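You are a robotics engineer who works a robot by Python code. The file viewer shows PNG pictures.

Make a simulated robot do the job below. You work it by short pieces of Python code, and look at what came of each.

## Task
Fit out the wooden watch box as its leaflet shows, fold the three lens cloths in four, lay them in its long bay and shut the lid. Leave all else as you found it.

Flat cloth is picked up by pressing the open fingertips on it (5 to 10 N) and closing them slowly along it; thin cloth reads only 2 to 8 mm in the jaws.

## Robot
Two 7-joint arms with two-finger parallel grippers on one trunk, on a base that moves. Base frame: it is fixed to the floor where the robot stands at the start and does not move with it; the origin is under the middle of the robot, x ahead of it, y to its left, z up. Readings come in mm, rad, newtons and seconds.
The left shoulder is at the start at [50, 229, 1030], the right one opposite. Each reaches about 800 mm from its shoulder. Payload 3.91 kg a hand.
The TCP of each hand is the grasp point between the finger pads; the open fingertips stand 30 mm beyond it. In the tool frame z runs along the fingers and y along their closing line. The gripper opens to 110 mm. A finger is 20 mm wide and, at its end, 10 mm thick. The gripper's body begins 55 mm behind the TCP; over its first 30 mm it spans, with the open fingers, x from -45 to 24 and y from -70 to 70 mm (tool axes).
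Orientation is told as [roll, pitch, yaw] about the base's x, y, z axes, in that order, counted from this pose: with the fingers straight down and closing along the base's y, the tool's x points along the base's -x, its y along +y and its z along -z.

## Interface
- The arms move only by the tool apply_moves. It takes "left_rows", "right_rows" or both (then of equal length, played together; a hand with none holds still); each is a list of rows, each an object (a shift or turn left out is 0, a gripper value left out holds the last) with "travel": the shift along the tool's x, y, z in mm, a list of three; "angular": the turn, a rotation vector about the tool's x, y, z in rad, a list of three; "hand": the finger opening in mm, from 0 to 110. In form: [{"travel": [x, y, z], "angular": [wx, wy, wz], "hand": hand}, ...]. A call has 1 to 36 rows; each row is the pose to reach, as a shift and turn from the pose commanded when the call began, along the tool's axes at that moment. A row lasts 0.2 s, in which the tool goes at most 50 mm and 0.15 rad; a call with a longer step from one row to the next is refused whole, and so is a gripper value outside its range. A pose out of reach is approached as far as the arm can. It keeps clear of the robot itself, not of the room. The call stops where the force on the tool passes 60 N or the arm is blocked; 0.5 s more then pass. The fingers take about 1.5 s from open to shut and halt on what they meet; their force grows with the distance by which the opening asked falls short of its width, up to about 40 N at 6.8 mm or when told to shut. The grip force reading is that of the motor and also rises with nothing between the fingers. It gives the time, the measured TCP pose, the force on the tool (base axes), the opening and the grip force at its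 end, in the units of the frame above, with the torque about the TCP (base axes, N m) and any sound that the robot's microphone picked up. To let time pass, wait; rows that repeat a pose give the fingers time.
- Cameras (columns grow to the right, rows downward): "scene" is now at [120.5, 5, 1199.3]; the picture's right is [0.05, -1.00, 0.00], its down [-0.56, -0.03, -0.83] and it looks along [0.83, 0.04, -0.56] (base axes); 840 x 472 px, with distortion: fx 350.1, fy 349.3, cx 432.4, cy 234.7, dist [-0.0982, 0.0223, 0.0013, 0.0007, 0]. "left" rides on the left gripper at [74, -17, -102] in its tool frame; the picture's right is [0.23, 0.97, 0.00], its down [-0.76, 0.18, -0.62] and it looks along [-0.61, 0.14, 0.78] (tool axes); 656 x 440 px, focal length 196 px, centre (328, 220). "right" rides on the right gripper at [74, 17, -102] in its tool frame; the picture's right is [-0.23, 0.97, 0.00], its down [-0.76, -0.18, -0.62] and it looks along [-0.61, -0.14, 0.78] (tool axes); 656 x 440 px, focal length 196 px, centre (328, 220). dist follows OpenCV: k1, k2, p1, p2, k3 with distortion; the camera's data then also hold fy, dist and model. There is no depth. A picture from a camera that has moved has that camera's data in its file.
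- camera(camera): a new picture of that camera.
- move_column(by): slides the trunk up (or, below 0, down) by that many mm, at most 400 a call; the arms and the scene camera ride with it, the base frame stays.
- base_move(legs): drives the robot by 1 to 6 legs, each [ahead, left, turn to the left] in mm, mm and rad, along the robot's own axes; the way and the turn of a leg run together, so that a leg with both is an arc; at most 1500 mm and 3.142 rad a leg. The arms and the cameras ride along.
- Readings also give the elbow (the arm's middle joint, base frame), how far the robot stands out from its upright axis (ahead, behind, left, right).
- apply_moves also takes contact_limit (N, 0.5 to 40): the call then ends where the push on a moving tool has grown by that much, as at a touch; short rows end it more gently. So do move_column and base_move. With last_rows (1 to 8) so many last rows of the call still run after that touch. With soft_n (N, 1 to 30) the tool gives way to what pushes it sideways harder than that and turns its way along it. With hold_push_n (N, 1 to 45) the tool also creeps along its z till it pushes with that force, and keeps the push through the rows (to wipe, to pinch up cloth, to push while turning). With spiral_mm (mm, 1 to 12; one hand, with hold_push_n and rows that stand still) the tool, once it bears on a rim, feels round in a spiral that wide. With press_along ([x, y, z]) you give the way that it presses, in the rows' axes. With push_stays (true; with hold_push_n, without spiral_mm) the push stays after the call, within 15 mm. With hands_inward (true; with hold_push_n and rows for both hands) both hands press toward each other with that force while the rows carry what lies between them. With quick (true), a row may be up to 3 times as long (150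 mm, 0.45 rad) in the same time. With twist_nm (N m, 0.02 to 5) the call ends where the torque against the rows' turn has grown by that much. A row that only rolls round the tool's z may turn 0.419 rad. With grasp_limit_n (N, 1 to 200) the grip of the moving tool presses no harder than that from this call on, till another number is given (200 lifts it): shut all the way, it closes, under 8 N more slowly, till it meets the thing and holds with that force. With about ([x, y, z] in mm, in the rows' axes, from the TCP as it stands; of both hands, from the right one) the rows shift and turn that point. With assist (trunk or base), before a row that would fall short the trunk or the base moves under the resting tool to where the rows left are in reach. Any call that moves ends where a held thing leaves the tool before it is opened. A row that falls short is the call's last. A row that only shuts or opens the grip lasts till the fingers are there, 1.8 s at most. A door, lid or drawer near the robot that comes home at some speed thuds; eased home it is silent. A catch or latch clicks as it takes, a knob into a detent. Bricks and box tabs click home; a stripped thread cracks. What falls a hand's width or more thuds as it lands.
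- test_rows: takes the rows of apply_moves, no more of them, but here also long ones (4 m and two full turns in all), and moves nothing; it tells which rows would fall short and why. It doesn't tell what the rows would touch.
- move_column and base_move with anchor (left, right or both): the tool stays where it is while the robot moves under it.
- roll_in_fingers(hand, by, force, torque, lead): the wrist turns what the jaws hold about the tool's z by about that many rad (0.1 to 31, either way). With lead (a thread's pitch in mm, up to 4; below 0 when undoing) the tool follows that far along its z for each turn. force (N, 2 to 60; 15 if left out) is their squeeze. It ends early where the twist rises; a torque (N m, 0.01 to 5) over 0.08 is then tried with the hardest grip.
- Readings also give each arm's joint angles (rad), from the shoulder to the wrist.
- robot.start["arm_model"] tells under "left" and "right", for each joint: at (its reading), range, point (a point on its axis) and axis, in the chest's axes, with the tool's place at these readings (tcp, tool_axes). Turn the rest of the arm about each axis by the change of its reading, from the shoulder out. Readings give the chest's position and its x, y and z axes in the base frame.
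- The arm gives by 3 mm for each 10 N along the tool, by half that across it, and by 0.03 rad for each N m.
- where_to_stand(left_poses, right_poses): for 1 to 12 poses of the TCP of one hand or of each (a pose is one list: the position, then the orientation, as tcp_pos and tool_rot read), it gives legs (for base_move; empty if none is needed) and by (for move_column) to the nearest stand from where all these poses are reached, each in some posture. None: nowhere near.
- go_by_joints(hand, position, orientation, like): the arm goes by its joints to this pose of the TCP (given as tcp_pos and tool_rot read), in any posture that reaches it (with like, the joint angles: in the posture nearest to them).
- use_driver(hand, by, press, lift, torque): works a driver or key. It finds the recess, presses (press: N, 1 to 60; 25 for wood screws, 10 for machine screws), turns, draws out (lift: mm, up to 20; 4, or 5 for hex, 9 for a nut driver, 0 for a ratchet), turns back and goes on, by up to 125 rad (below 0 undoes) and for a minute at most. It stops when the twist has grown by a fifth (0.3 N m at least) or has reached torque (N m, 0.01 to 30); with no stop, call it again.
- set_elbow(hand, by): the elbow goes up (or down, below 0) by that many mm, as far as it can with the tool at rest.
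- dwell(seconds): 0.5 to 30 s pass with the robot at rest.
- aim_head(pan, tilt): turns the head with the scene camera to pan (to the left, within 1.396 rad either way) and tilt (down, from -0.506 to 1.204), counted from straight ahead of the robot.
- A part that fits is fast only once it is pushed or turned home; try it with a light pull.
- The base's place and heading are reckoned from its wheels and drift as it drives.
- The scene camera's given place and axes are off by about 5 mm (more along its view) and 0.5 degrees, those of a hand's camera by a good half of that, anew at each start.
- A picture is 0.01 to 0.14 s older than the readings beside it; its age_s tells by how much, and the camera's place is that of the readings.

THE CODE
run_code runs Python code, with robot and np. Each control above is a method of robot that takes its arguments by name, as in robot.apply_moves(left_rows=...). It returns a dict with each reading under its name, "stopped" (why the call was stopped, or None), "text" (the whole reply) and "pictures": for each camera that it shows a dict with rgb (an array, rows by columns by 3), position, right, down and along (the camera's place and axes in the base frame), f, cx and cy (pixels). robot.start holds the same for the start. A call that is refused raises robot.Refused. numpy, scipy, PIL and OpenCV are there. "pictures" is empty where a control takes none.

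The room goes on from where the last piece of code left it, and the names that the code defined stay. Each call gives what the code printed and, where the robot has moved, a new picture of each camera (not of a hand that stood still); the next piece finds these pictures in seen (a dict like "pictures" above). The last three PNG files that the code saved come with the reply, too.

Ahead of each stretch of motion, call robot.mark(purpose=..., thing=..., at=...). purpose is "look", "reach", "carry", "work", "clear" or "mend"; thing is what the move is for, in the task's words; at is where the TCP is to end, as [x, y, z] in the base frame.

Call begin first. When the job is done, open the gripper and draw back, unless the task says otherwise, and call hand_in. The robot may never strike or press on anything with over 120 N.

Request:
begin()

```text
The code runs in /workdir/runs/start0.
time: 0.0
left_tcp_pos: [520.8, 142.0, 1102.1]
left_tool_rot: [0.002, 0.0, 0.004]
left_force: [0.0, 0.0, 0.0]
left_wrist_torque: [0.0, 0.0, 0.0]
left_gripper_width: 110.0
left_finger_force: 0.0
left_joint angles: [2.016, 0.36, -1.445, 1.065, -1.321, 2.012, -2.349]
left_elbow: [316.9, 318.9, 1160.0]
right_tcp_pos: [385.4, -283.2, 1133.5]
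right_tool_rot: [0.0, -0.003, 0.005]
right_force: [0.0, 0.0, 0.0]
right_wrist_torque: [0.0, 0.0, 0.0]
right_gripper_width: 110.0
right_finger_force: 0.0
right_joint angles: [-0.276, 2.407, 0.716, 1.625, -0.745, 1.747, -2.587]
right_elbow: [130.1, -426.9, 1255.0]
trunk travel left (down, up): [-250.0, 253.0]
robot x, y, heading: [2.0, -0.3, -0.003]
stands out: [570.0, 300.0, 380.0, 500.0]
chest position: [-0.1, 0.0, 1030.0]
chest axes: [[1.0, 0.0, 0.0], [0.0, 1.0, 0.0], [0.0, 0.0, 1.0]]
head pan, tilt: [0.054, 0.597]
at 0 s; pictures: scene, right, left
```

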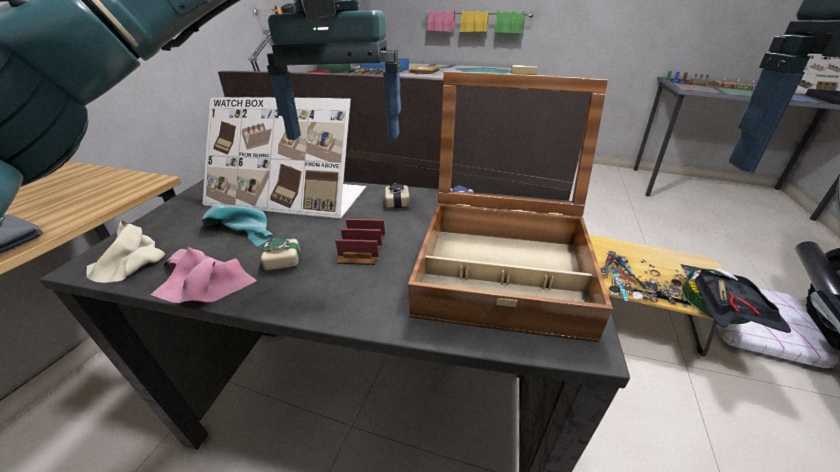

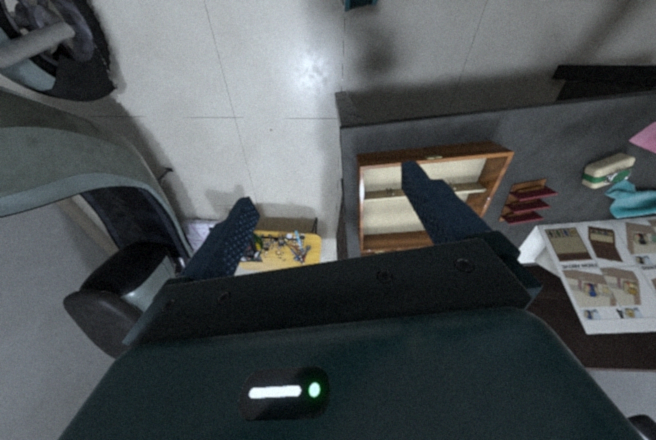

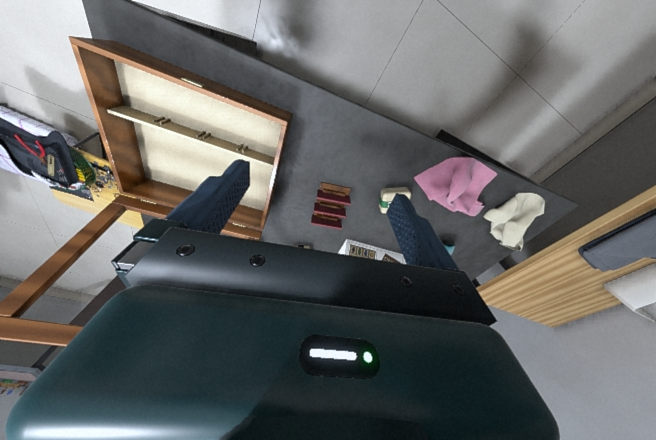

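```python
from PIL import Image
import cv2, json
print(robot.start.keys())
for k,v in robot.start['pictures'].items():
    print(k,{a:b for a,b in v.items() if a!='rgb'})
print(robot.start['arm_model'])
def crop(p,box,s,name):
    im=Image.fromarray(p['rgb']).crop(box)
    im=im.resize((int(im.width*s),int(im.height*s)),Image.LANCZOS); im.save(name)
P0=robot.start['pictures']
crop(P0['scene'],(195,85,375,225),7,'a.png')
crop(P0['scene'],(70,170,420,320),4,'b.png')
crop(P0['scene'],(380,60,640,350),4,'c.png')
```

```text
dict_keys(['stopped', 'text', 'time', 'left_tcp_pos', 'left_tool_rot', 'left_force', 'left_wrist_torque', 'left_gripper_width', 'left_finger_force', 'left_joint angles', 'left_elbow', 'right_tcp_pos', 'right_tool_rot', 'right_force', 'right_wrist_torque', 'right_gripper_width', 'right_finger_force', 'right_joint angles', 'right_elbow', 'trunk travel left (down, up)', 'robot x, y, heading', 'stands out', 'chest position', 'chest axes', 'head pan, tilt', 'pictures', 'arm_model'])
scene {'position': array([ 120.5,    5. , 1199.3]), 'right': array([ 0.0544, -0.9985,  0.    ]), 'down': array([-0.5618, -0.0306, -0.8267]), 'along': array([ 0.8254,  0.045 , -0.5627]), 'f': 350.1, 'cx': 432.4, 'cy': 234.7, 'fy': 349.3, 'dist': array([-0.0982,  0.0223,  0.0013,  0.0007,  0.    ]), 'model': 'radial', 'age_s': 0.106}
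right {'position': array([ 310.2, -266.3, 1236.3]), 'right': array([2.206e-01, 9.754e-01, 9.000e-04]), 'down': array([ 0.7607, -0.1727,  0.6258]), 'along': array([ 0.6104, -0.1373, -0.78  ]), 'f': 196.0, 'cx': 328.0, 'cy': 220.0, 'age_s': 0.12}
left {'position': array([ 447. ,  123.5, 1204.5]), 'right': array([-0.2321,  0.9726,  0.0019]), 'down': array([0.7605, 0.1803, 0.6237]), 'along': array([ 0.6064,  0.1462, -0.7816]), 'f': 196.0, 'cx': 328.0, 'cy': 220.0, 'age_s': 0.132}
{'left': {'at': [2.01568, 0.35867, -1.44496, 1.06552, -1.32139, 2.01149, -2.34939], 'range': [[-1.15192, 2.96706], [-0.40143, 2.56563], [-2.56563, 2.56563], [0.03491, 2.51327], [-2.86234, 2.86234], [-2.00713, 2.00713], [-3.00197, 3.00197]], 'point': [[50.0, 164.6, 0.0], [50.0, 229.0, 0.0], [128.6, 261.7, 37.5], [317.2, 319.3, 130.2], [390.6, 272.7, 175.5], [520.6, 141.5, 262.3], [520.6, 141.7, 207.3]], 'axis': [[0.0, -1.0, 0.0], [-0.4303, 0.0, 0.9027], [-0.8452, -0.3511, -0.4029], [0.4667, -0.1175, -0.8766], [-0.637, 0.6429, -0.4253], [0.7097, 0.7045, 0.0018], [-0.0003, -0.0023, 1.0]], 'slides': [False, False, False, False, False, False, False], 'tcp': [520.6, 142.0, 72.3], 'tool_axes': [[-1.0, -0.003, -0.0003], [-0.003, 1.0, 0.0023], [0.0003, 0.0023, -1.0]]}, 'right': {'at': [-0.27646, 2.40594, 0.71558, 1.6256, -0.74543, 1.74673, -2.58675], 'range': [[-1.15192, 2.96706], [-0.40143, 2.56563], [-2.56563, 2.56563], [0.03491, 2.51327], [-2.86234, 2.86234], [-2.00713, 2.00713], [-3.00197, 3.00197]], 'point': [[50.0, -164.6, 0.0], [50.0, -229.0, 0.0], [68.8, -291.4, 66.3], [129.7, -427.3, 225.5], [214.7, -390.0, 257.0], [384.8, -283.4, 293.4], [385.0, -283.4, 238.4]], 'axis': [[0.0, -1.0, 0.0], [-0.962, 0.0, 0.273], [0.2024, -0.671, 0.7133], [-0.4929, 0.5595, 0.6663], [0.8338, 0.5225, 0.178], [-0.5308, 0.8475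, -0.0015], [0.0034, 0.0004, -1.0]], 'slides': [False, False, False, False, False, False, False], 'tcp': [385.5, -283.3, 103.4], 'tool_axes': [[-1.0, -0.0047, -0.0034], [-0.0047, 1.0, 0.0004], [0.0034, 0.0004, -1.0]]}}
at 0 s; pictures: a.png, b.png, c.png
```

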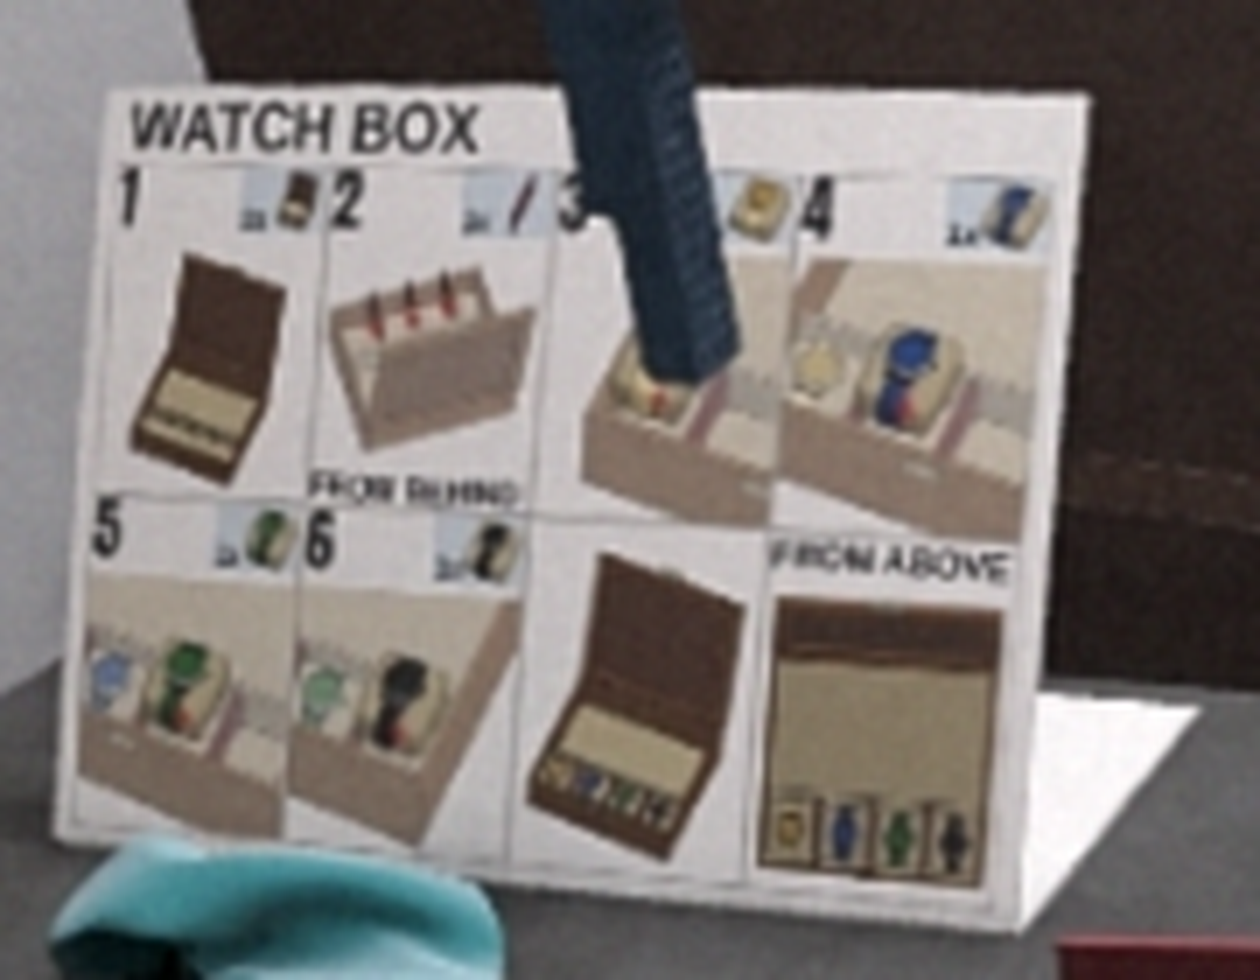

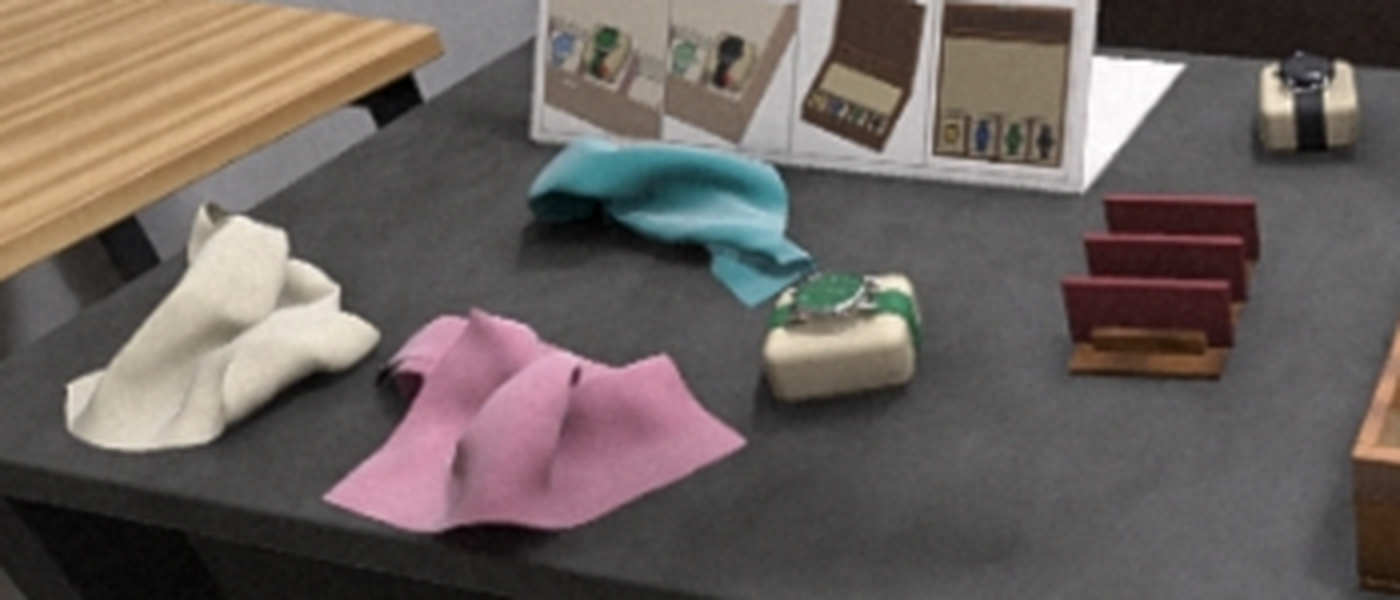

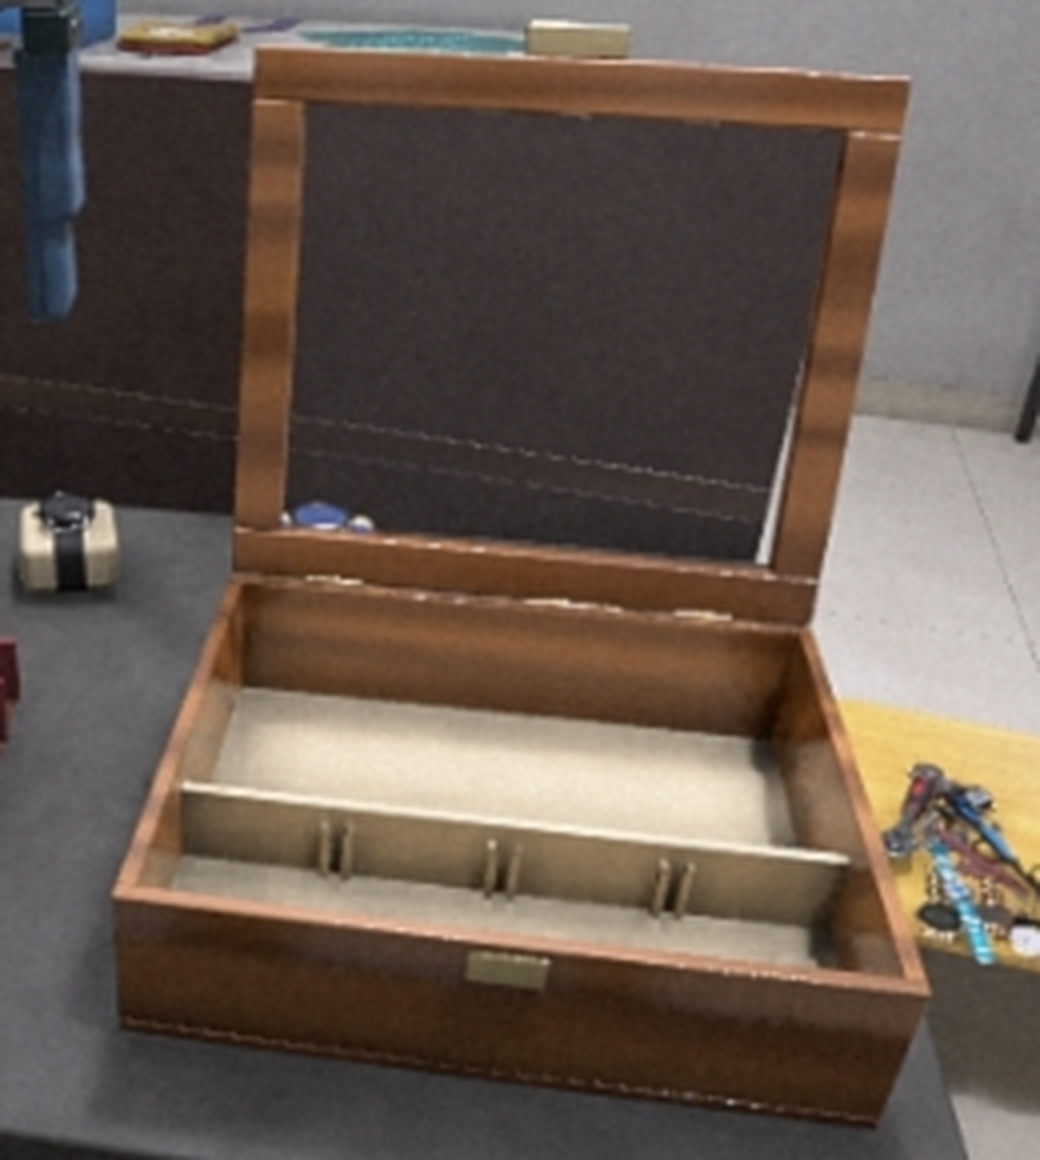

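```python
from scipy.spatial.transform import Rotation as Rot
from scipy.optimize import least_squares
np.set_printoptions(precision=3,suppress=True,linewidth=160)
def Kof(p): return np.array([[p['f'],0,p['cx']],[0,p.get('fy',p['f']),p['cy']],[0,0,1.]])
def Dof(p): return np.array(p.get('dist',np.zeros(5)),float)
def Rc(p):
    M=np.array([p['right'],p['down'],p['along']],float)
    u,s,vt=np.linalg.svd(M); return u@vt
def ray(p,uv):
    n=cv2.undistortPointsIter(np.array([[uv]],float),Kof(p),Dof(p),None,None,(3,50,1e-9))[0,0]
    d=Rc(p).T@np.array([n[0],n[1],1.]); return np.array(p['position'],float),d/np.linalg.norm(d)
def onz(p,uv,z):
    o,d=ray(p,uv); return o+d*(z-o[2])/d[2]
def proj(p,X):
    X=np.atleast_2d(np.array(X,float)); c=(X-p['position'])@Rc(p).T
    return cv2.projectPoints(c.reshape(-1,1,3),np.zeros(3),np.zeros(3),Kof(p),Dof(p))[0].reshape(-1,2)
def tri(*obs):
    A=np.zeros((3,3));b=np.zeros(3);rs=[]
    for p,uv in obs:
        o,d=ray(p,uv);M=np.eye(3)-np.outer(d,d);A+=M;b+=M@o;rs.append((o,M))
    X=np.linalg.solve(A,b); return X,np.array([np.linalg.norm(M@(X-o)) for o,M in rs])
def shot(cam,n=4):
    ps=[robot.camera(camera=cam)['pictures'][cam] for i in range(n)]
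    p=dict(ps[-1]); p['rgb']=np.mean([q['rgb'].astype(float) for q in ps],0).round().astype(np.uint8); return p
from PIL import ImageDraw
def crop(p,box,s,name,pts=None,grid=20,gamma=1.0,lines=None):
    rgb=p['rgb']
    if gamma!=1: rgb=(255*(rgb/255.)**gamma).astype(np.uint8)
    im=Image.fromarray(rgb).crop(box)
    im=im.resize((int(im.width*s),int(im.height*s)),Image.BICUBIC)
    d=ImageDraw.Draw(im)
    f=lambda u,v:((u+.5-box[0])*s,(v+.5-box[1])*s)
    if grid:
        for u in range(-(-box[0]//grid)*grid,box[2],grid):
            x,_=f(u,0); d.line([(x,0),(x,8)],fill=(255,255,0)); d.text((x+2,8),str(u),fill=(255,255,0))
        for v in range(-(-box[1]//grid)*grid,box[3],grid):
            _,y=f(0,v); d.line([(0,y),(8,y)],fill=(255,255,0)); d.text((10,y-5),str(v),fill=(255,255,0))
    if pts is not None:
        for u,v in pts:
            x,y=f(u,v); d.line([(x-5,y),(x+5,y)],fill=(255,0,0)); d.line([(x,y-5),(x,y+5)],fill=(255,0,0))
    if lines is not None:
        for L in lines: d.line([f(u,v) for u,v in L],fill=(0,255,0))
    im.save(name)
S0=shot('scene',8);L0=shot('left',6);R0=shot('right',6)
crop(S0,(390,180,640,400),5,'a.png')
crop(L0,(50,20,370,260),4,'b.png')
crop(R0,(330,80,656,345),4,'c.png')
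print(robot.camera(camera='scene')['text'])
```

```text
taken
at 0 s; pictures: a.png, b.png, c.png
```

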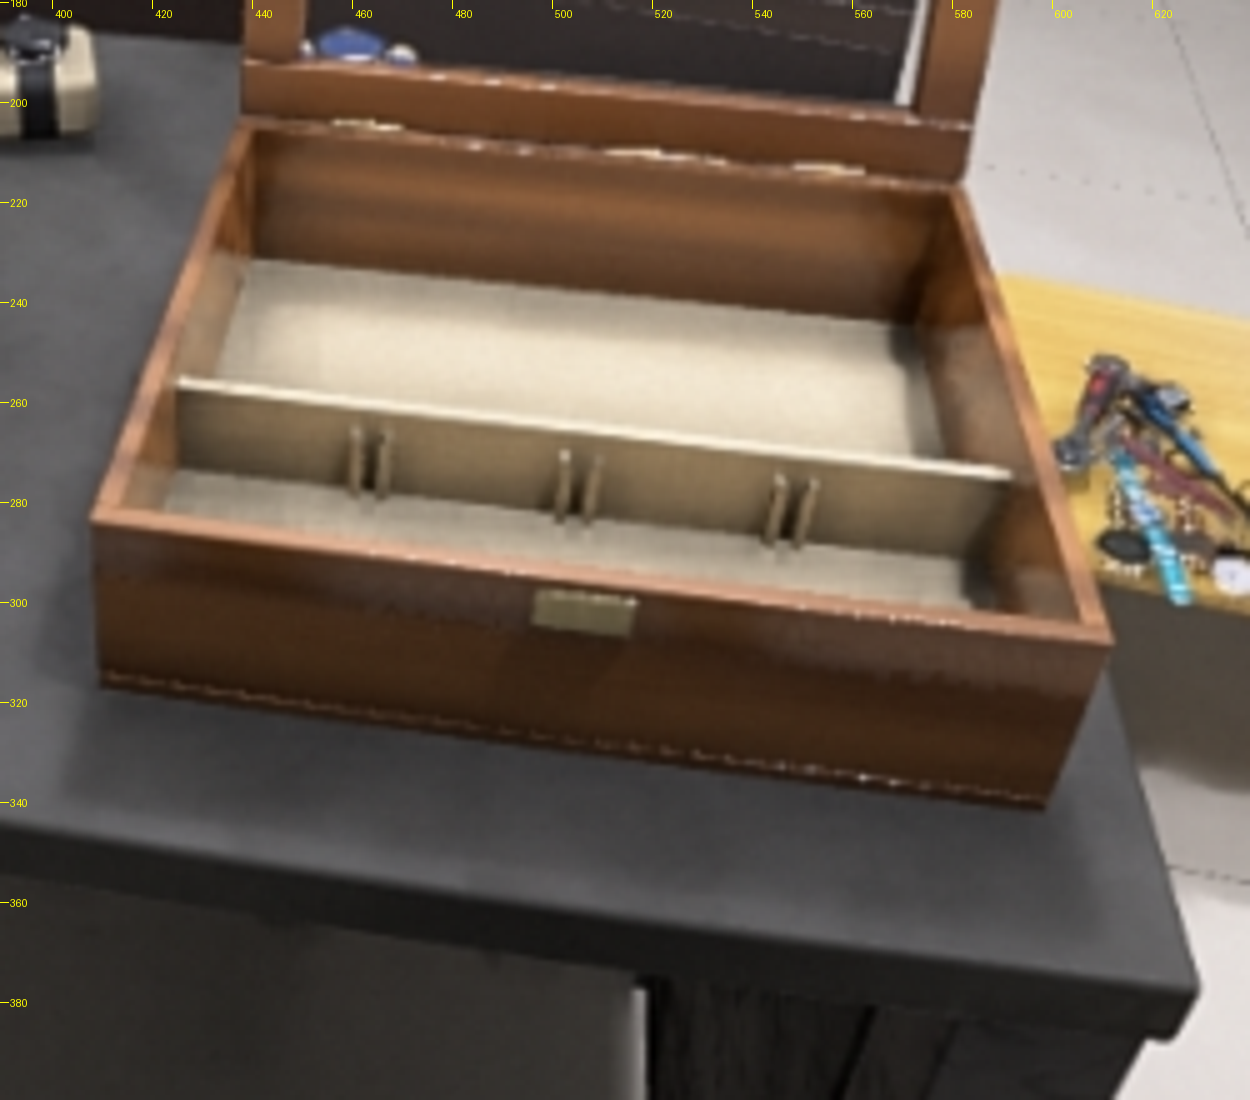

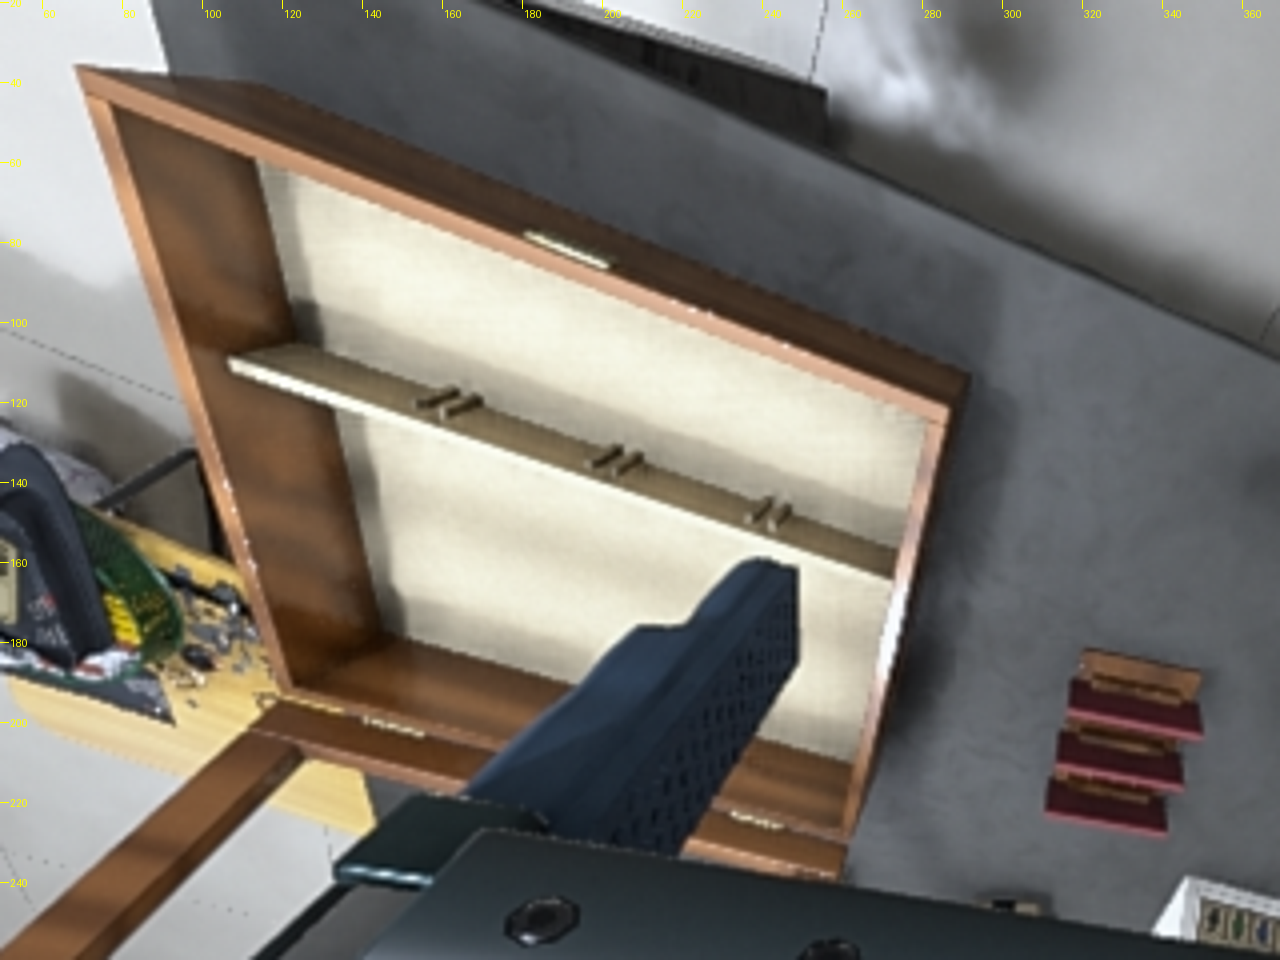

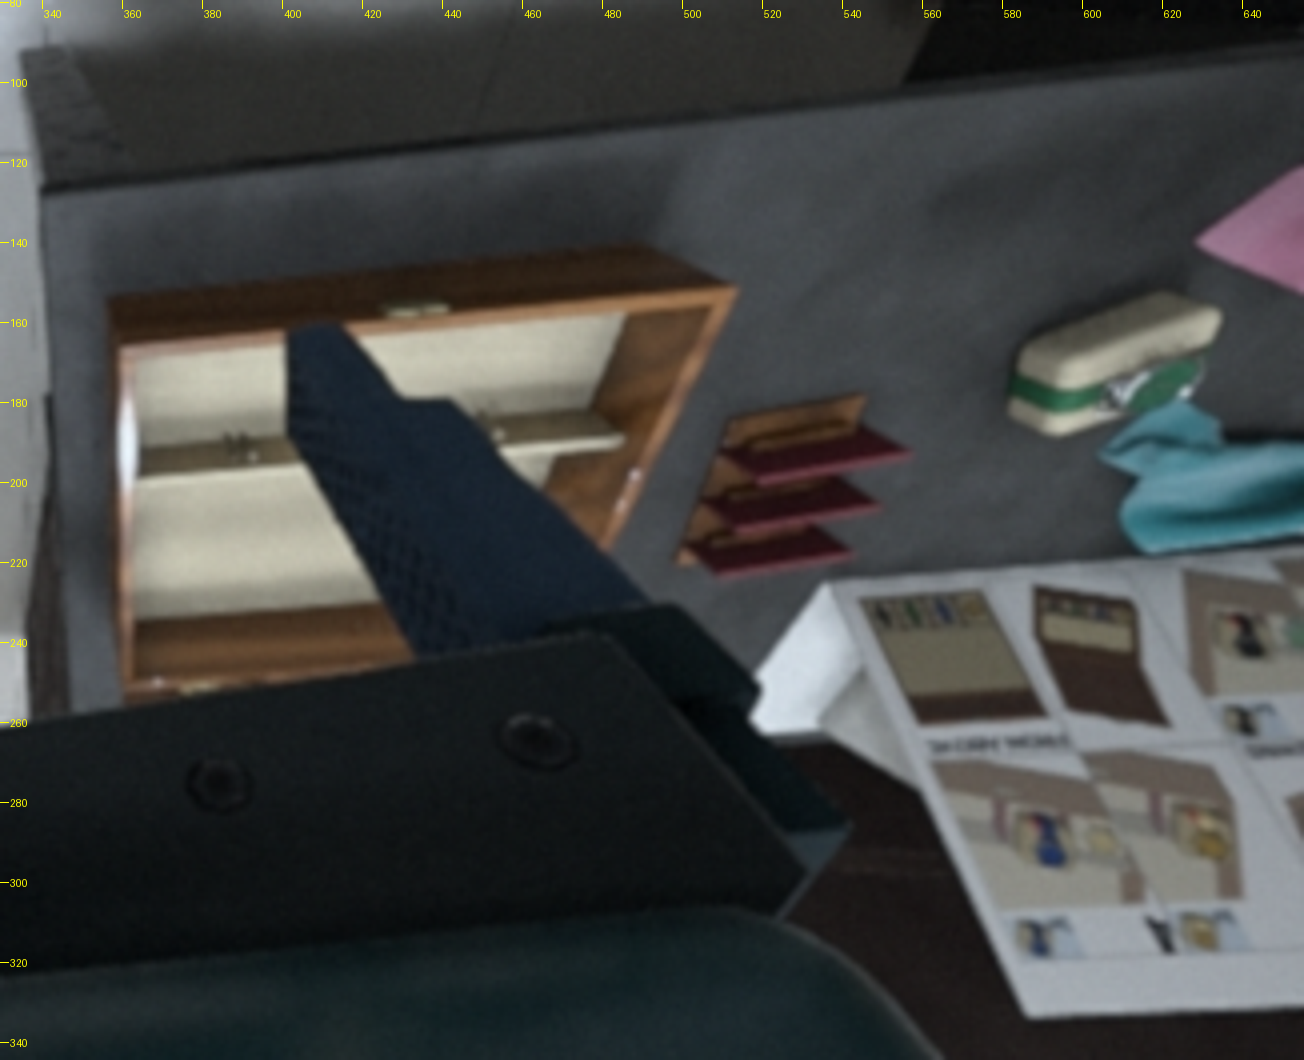

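```python
def px(box,s): return lambda x,y:(x/s+box[0]-.5,y/s+box[1]-.5)
a=px((390,180),5);b=px((50,20),4);c=px((330,80),4)
pts={
'FLtop':[(S0,a(91,518)),(L0,b(950,407)),(R0,c(738,287))],
'FRtop':[(S0,a(1113,643)),(L0,b(76,64)),(R0,c(110,347))],
'FLbot':[(S0,a(100,686)),(L0,b(971,373)),(R0,c(642,243))],
'FRbot':[(S0,a(1045,810)),(L0,b(260,84)),(R0,c(108,297))],
'BLtop':[(S0,a(240,118)),(L0,b(853,836))],
'BRtop':[(S0,a(962,187)),(L0,b(278,695))],
'wallR':[(S0,a(1010,474)),(L0,b(229,364))],
'wallL':[(S0,a(177,382)),(R0,c(625,439))],
'tableFR':[(S0,a(1198,987)),(R0,c(42,192))],
'rib3r':[(S0,a(813,480)),(L0,b(420,404))],
'rib3l':[(S0,a(779,477)),(L0,b(444,414))],
'rib2r':[(S0,a(598,458)),(L0,b(592,463))],
'rib2l':[(S0,a(565,454)),(L0,b(614,472))],
'rib1r':[(S0,a(386,432)),(L0,b(750,517))],
'rib1l':[(S0,a(356,429)),(L0,b(773,524))],
'floorBR':[(S0,a(917,324)),(L0,b(381,635))],
}
for k,v in pts.items(): print(k,*tri(*v))
crop(S0,(240,170,420,290),7,'a.png')
crop(L0,(290,130,590,280),4,'b.png')
crop(S0,(195,85,375,225),7,'c.png',grid=0)
```

```text
FLtop [535.283  72.214 828.843] [7.853 4.746 6.134]
FRtop [ 500.632 -244.894  818.234] [3.264 2.124 2.491]
FLbot [535.404  71.684 752.501] [8.04  5.077 6.446]
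FRbot [ 498.559 -240.219  746.528] [7.02  3.436 5.276]
BLtop [825.843  32.774 806.247] [1.264 1.264]
BRtop [ 786.649 -290.143  808.005] [3.008 3.008]
wallR [ 607.414 -257.031  792.946] [1.55 1.55]
wallL [621.342  48.433 818.483] [6.662 6.662]
tableFR [ 427.566 -266.232  749.79 ] [2.972 2.972]
rib3r [ 610.416 -186.126  783.035] [0.55 0.55]
rib3l [ 612.006 -174.65   783.416] [0.368 0.368]
rib2r [ 620.439 -109.164  782.272] [0.234 0.234]
rib2l [621.8   -97.654 783.13 ] [0.507 0.507]
rib1r [629.38  -31.168 784.15 ] [0.173 0.173]
rib1l [630.635 -19.769 783.908] [0.454 0.454]
floorBR [ 785.512 -285.987  733.253] [2.186 2.186]
at 0 s; pictures: a.png, b.png, c.png
```

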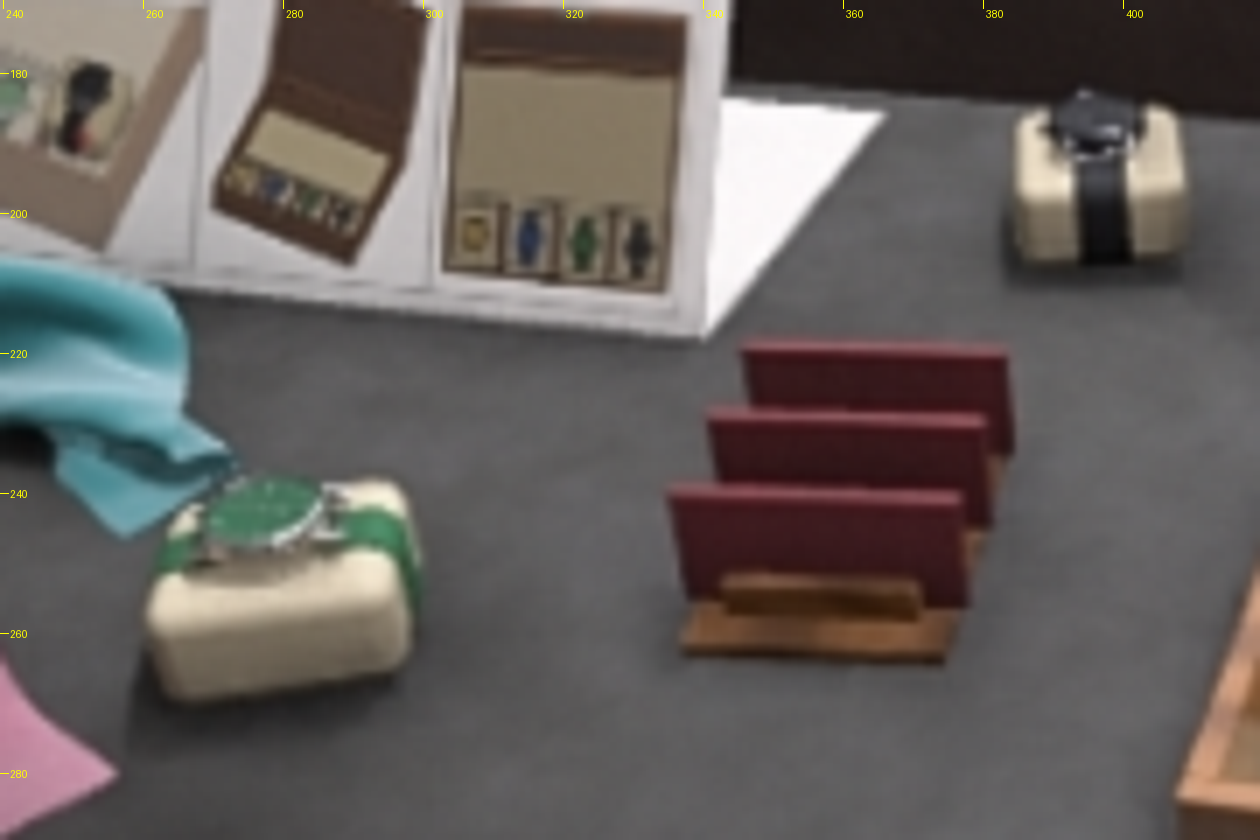

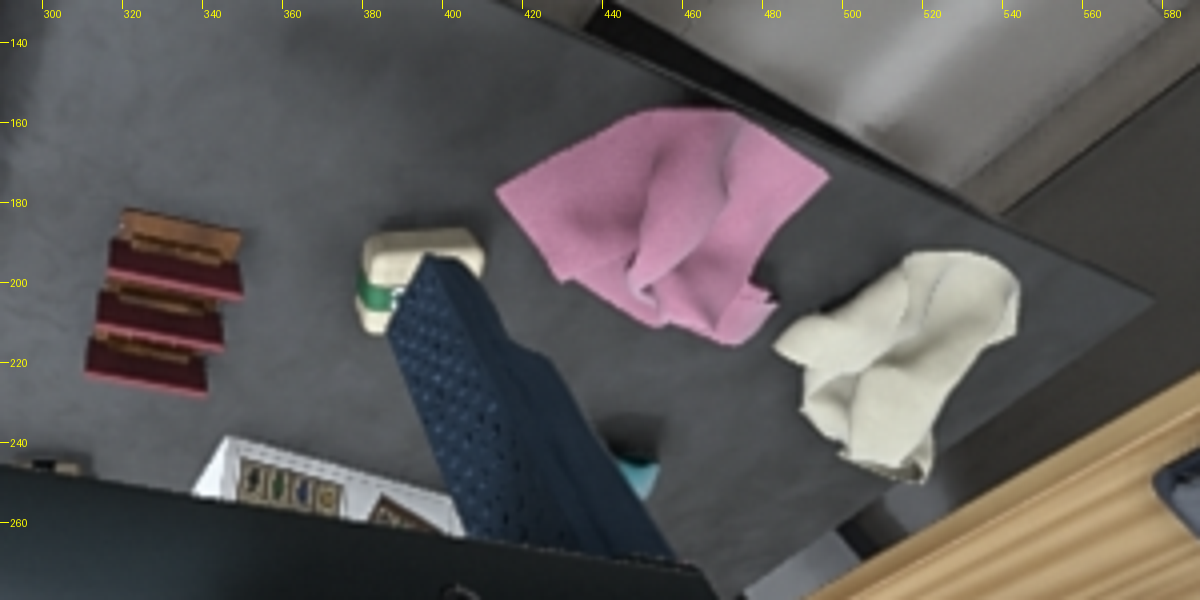

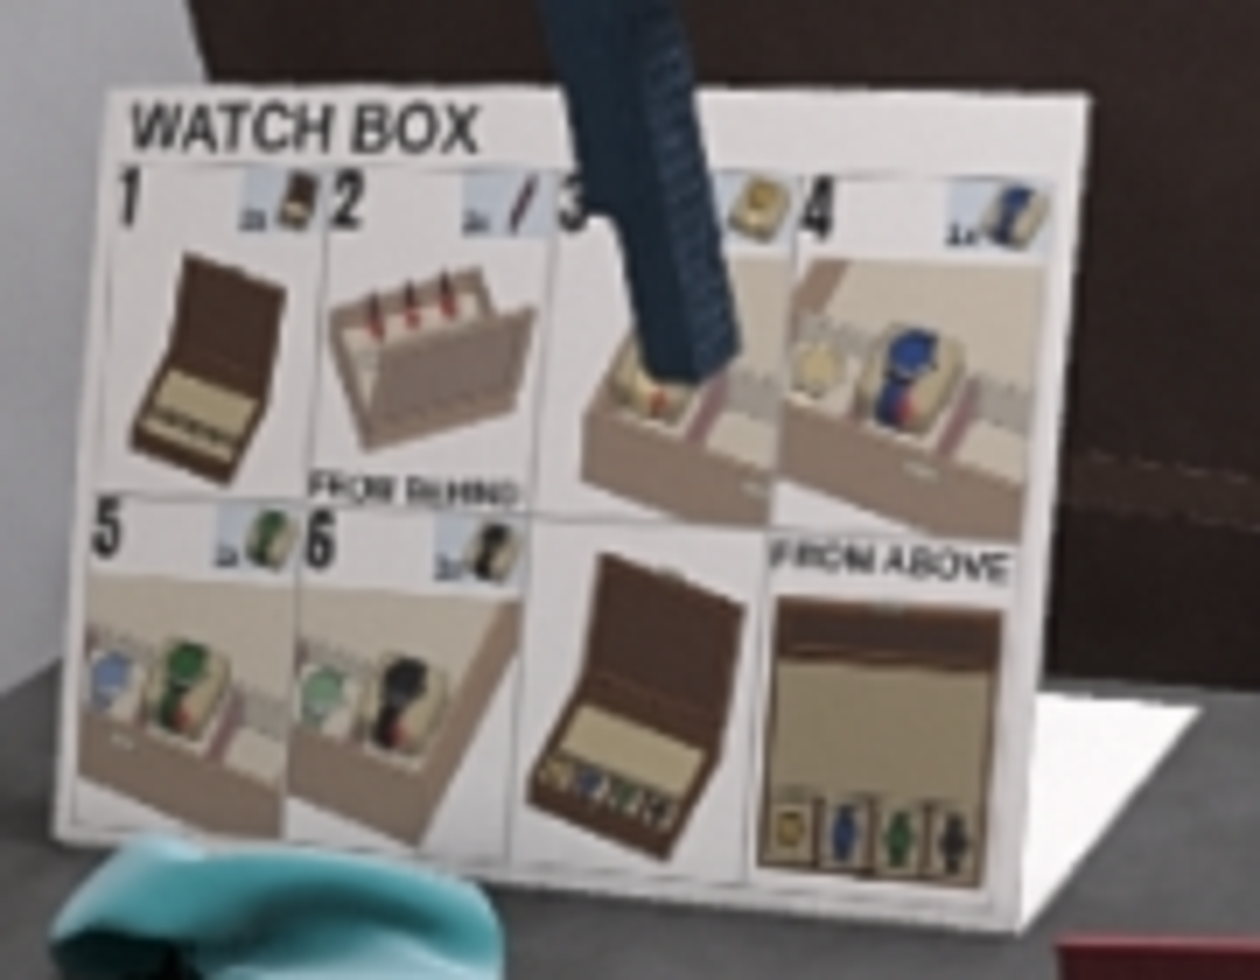

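```python
def topmap(p,z,xr,yr,s,name=None,grid=50,gamma=1.0,pts=None,lines=None):
    xs=np.arange(xr[1],xr[0],-1/s);ys=np.arange(yr[1],yr[0],-1/s)
    X,Y=np.meshgrid(xs,ys,indexing='ij')
    W=np.stack([X,Y,np.full_like(X,z)],-1).reshape(-1,3)
    c=(W-p['position'])@Rc(p).T
    x=c[:,0]/c[:,2];y=c[:,1]/c[:,2];k1,k2,p1,p2,k3=Dof(p);r2=x*x+y*y
    f=1+k1*r2+k2*r2**2+k3*r2**3
    xd=x*f+2*p1*x*y+p2*(r2+2*x*x);yd=y*f+p1*(r2+2*y*y)+2*p2*x*y
    K=Kof(p);u=K[0,0]*xd+K[0,2];v=K[1,1]*yd+K[1,2];u[c[:,2]<=0]=-9
    out=cv2.remap(p['rgb'],u.reshape(X.shape).astype(np.float32),v.reshape(X.shape).astype(np.float32),cv2.INTER_CUBIC)
    if name is None: return out
    o=out if gamma==1 else (255*(out/255.)**gamma).astype(np.uint8)
    im=Image.fromarray(o);d=ImageDraw.Draw(im,'RGBA')
    g=lambda x,y:((yr[1]-y)*s,(xr[1]-x)*s)
    if grid:
        for x in range(int(-(-xr[0]//grid)*grid),int(xr[1]),grid):
            d.line([g(x,yr[0]),g(x,yr[1])],fill=(255,255,0,60));d.text((2,g(x,0)[1]),str(x),fill=(255,255,0))
        for y in range(int(-(-yr[0]//grid)*grid),int(yr[1]),grid):
            d.line([g(xr[0],y),g(xr[1],y)],fill=(255,255,0,60));d.text((g(0,y)[0]+2,2),str(y),fill=(255,255,0))
    if pts is not None:
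        for q in pts:
            x,y=g(q[0],q[1]); d.line([(x-6,y),(x+6,y)],fill=(255,0,0)); d.line([(x,y-6),(x,y+6)],fill=(255,0,0))
    if lines is not None:
        for L in lines: d.line([g(q[0],q[1]) for q in L],fill=(0,255,0))
    im.save(name); return out
topmap(S0,748,(350,1250),(-400,900),1,'a.png');
topmap(L0,748,(350,1250),(-400,900),1,'b.png');
a=px((240,170),7);b=px((290,130),4)
pts={'d1L':[(S0,a(668,487)),(L0,b(244,298)),(R0,c(912,455))],'d1R':[(S0,a(962,493)),(L0,b(108,274)),(R0,c(757,485))],
'd2L':[(S0,a(708,413)),(L0,b(225,349)),(R0,c(884,507))],'d2R':[(S0,a(985,417)),(L0,b(95,329)),(R0,c(734,531))],
'd3L':[(S0,a(741,344)),(L0,b(208,394)),(R0,c(855,553))],'d3R':[(S0,a(1006,348)),(L0,b(85,376)),(R0,c(714,575))],
'leaf':[(S0,a(705,339)),(L0,b(227,436)),(R0,c(828,583))],
'pink':[(S0,a(119,772)),(L0,b(496,191)),(R0,c(1195,242))]}
for k,v in pts.items(): print(k,*tri(*v),tri(*v[:2]))
```

```text
d1L [691.215 239.769 802.101] [9.825 5.161 6.847] (array([714.517, 247.208, 775.193]), array([1.781, 1.781]))
d1R [696.099 154.88  799.466] [10.009  4.515  6.811] (array([718.16 , 156.864, 773.563]), array([1.62, 1.62]))
d2L [730.546 239.038 803.338] [10.934  5.426  7.337] (array([760.399, 247.989, 772.061]), array([1.933, 1.933]))
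d2R [737.145 155.261 798.711] [9.707 5.77  6.267] (array([765.454, 157.846, 770.273]), array([0.888, 0.888]))
d3L [770.618 239.059 802.859] [10.391  5.082  6.819] (array([803.317, 248.254, 771.662]), array([1.616, 1.616]))
d3R [777.537 155.81  798.37 ] [9.661 5.446 6.006] (array([809.206, 158.722, 769.164]), array([0.918, 0.918]))
leaf [839.755 276.43  763.686] [12.431  5.787  8.132] (array([886.458, 291.475, 721.453]), array([1.778, 1.778]))
pink [604.831 380.447 759.079] [9.184 6.547 7.849] (array([621.503, 393.346, 733.984]), array([2.521, 2.521]))
at 0 s; pictures: a.png, b.png
```

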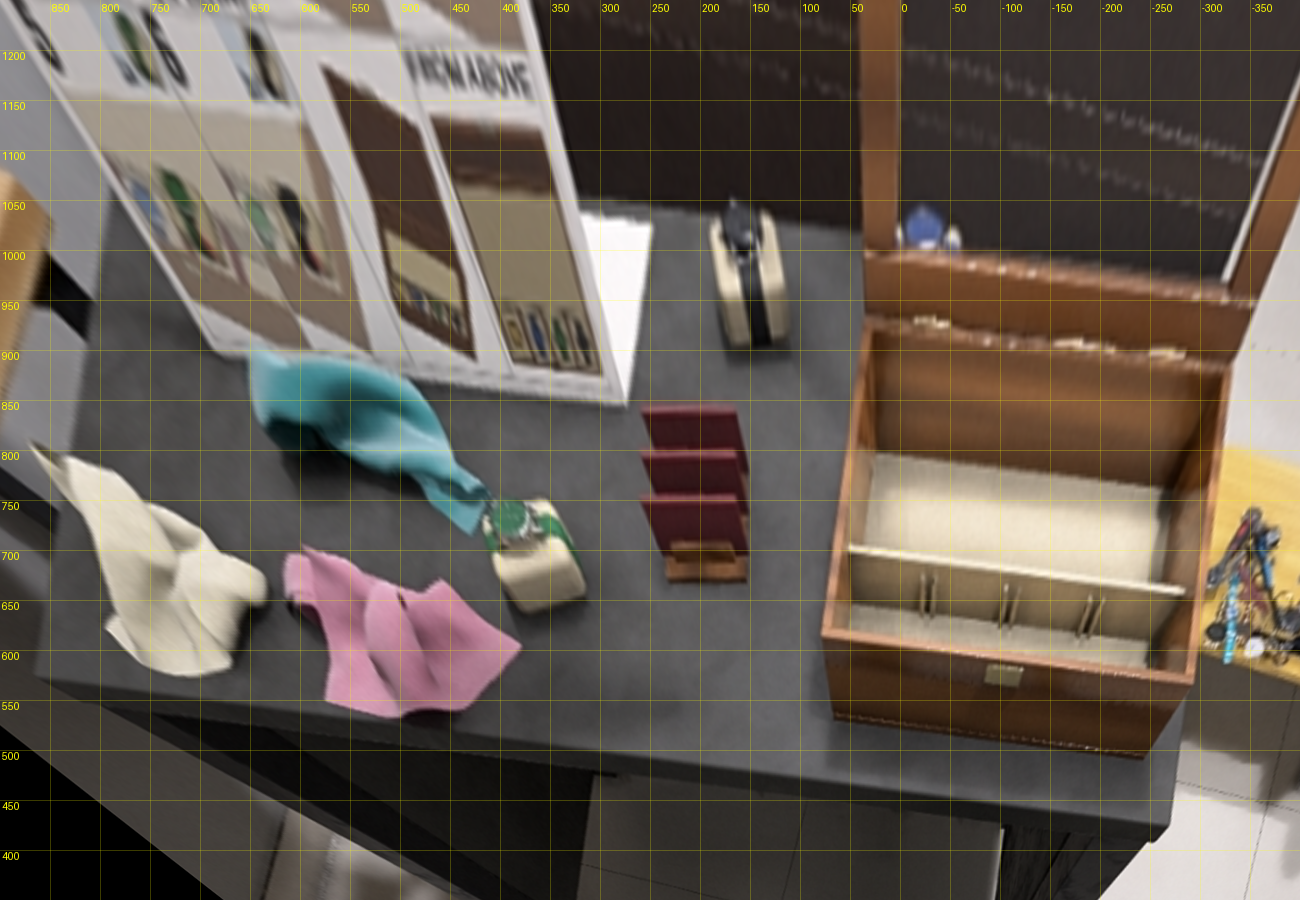

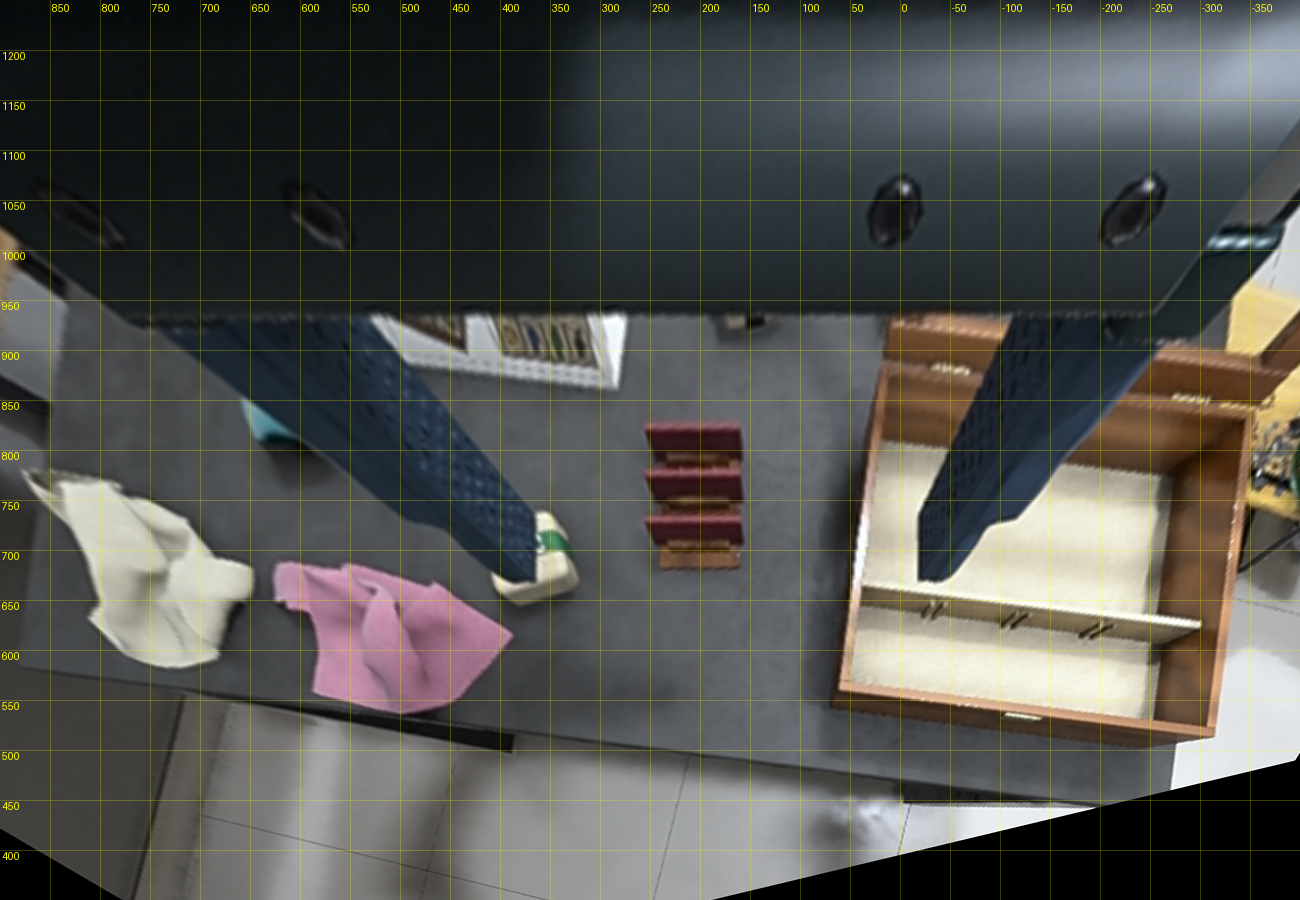

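```python
topmap(S0,0,(0,3600),(-2600,2000),0.28,'a.png',grid=250,gamma=.7);
topmap(R0,0,(-400,1600),(-1600,1000),0.45,'b.png',grid=250,gamma=.7);
crop(S0,(420,55,620,225),6,'c.png',gamma=.8)
for d in np.arange(780,900,20):
    o,r1=ray(S0,(443.5,71.7));o,r2=ray(S0,(607,78.7))
    A=o+r1*(d+38-o[0])/r1[0];B=o+r2*(d-o[0])/r2[0];print(A,B,np.linalg.norm(A-B))
```

```text
[ 818.      22.434 1092.497] [ 780.    -267.221 1095.187] 292.1489050109729
[ 838.      22.934 1089.434] [ 800.    -275.476 1092.03 ] 300.8307459815613
[ 858.      23.433 1086.372] [ 820.    -283.732 1088.873] 309.51675228326593
[ 878.      23.933 1083.309] [ 840.    -291.987 1085.715] 318.20658281623344
[ 898.      24.433 1080.247] [ 860.    -300.242 1082.558] 326.8999326072646
[ 918.      24.933 1077.184] [ 880.    -308.498 1079.401] 335.59652816608457
at 0 s; pictures: a.png, b.png, c.png
```

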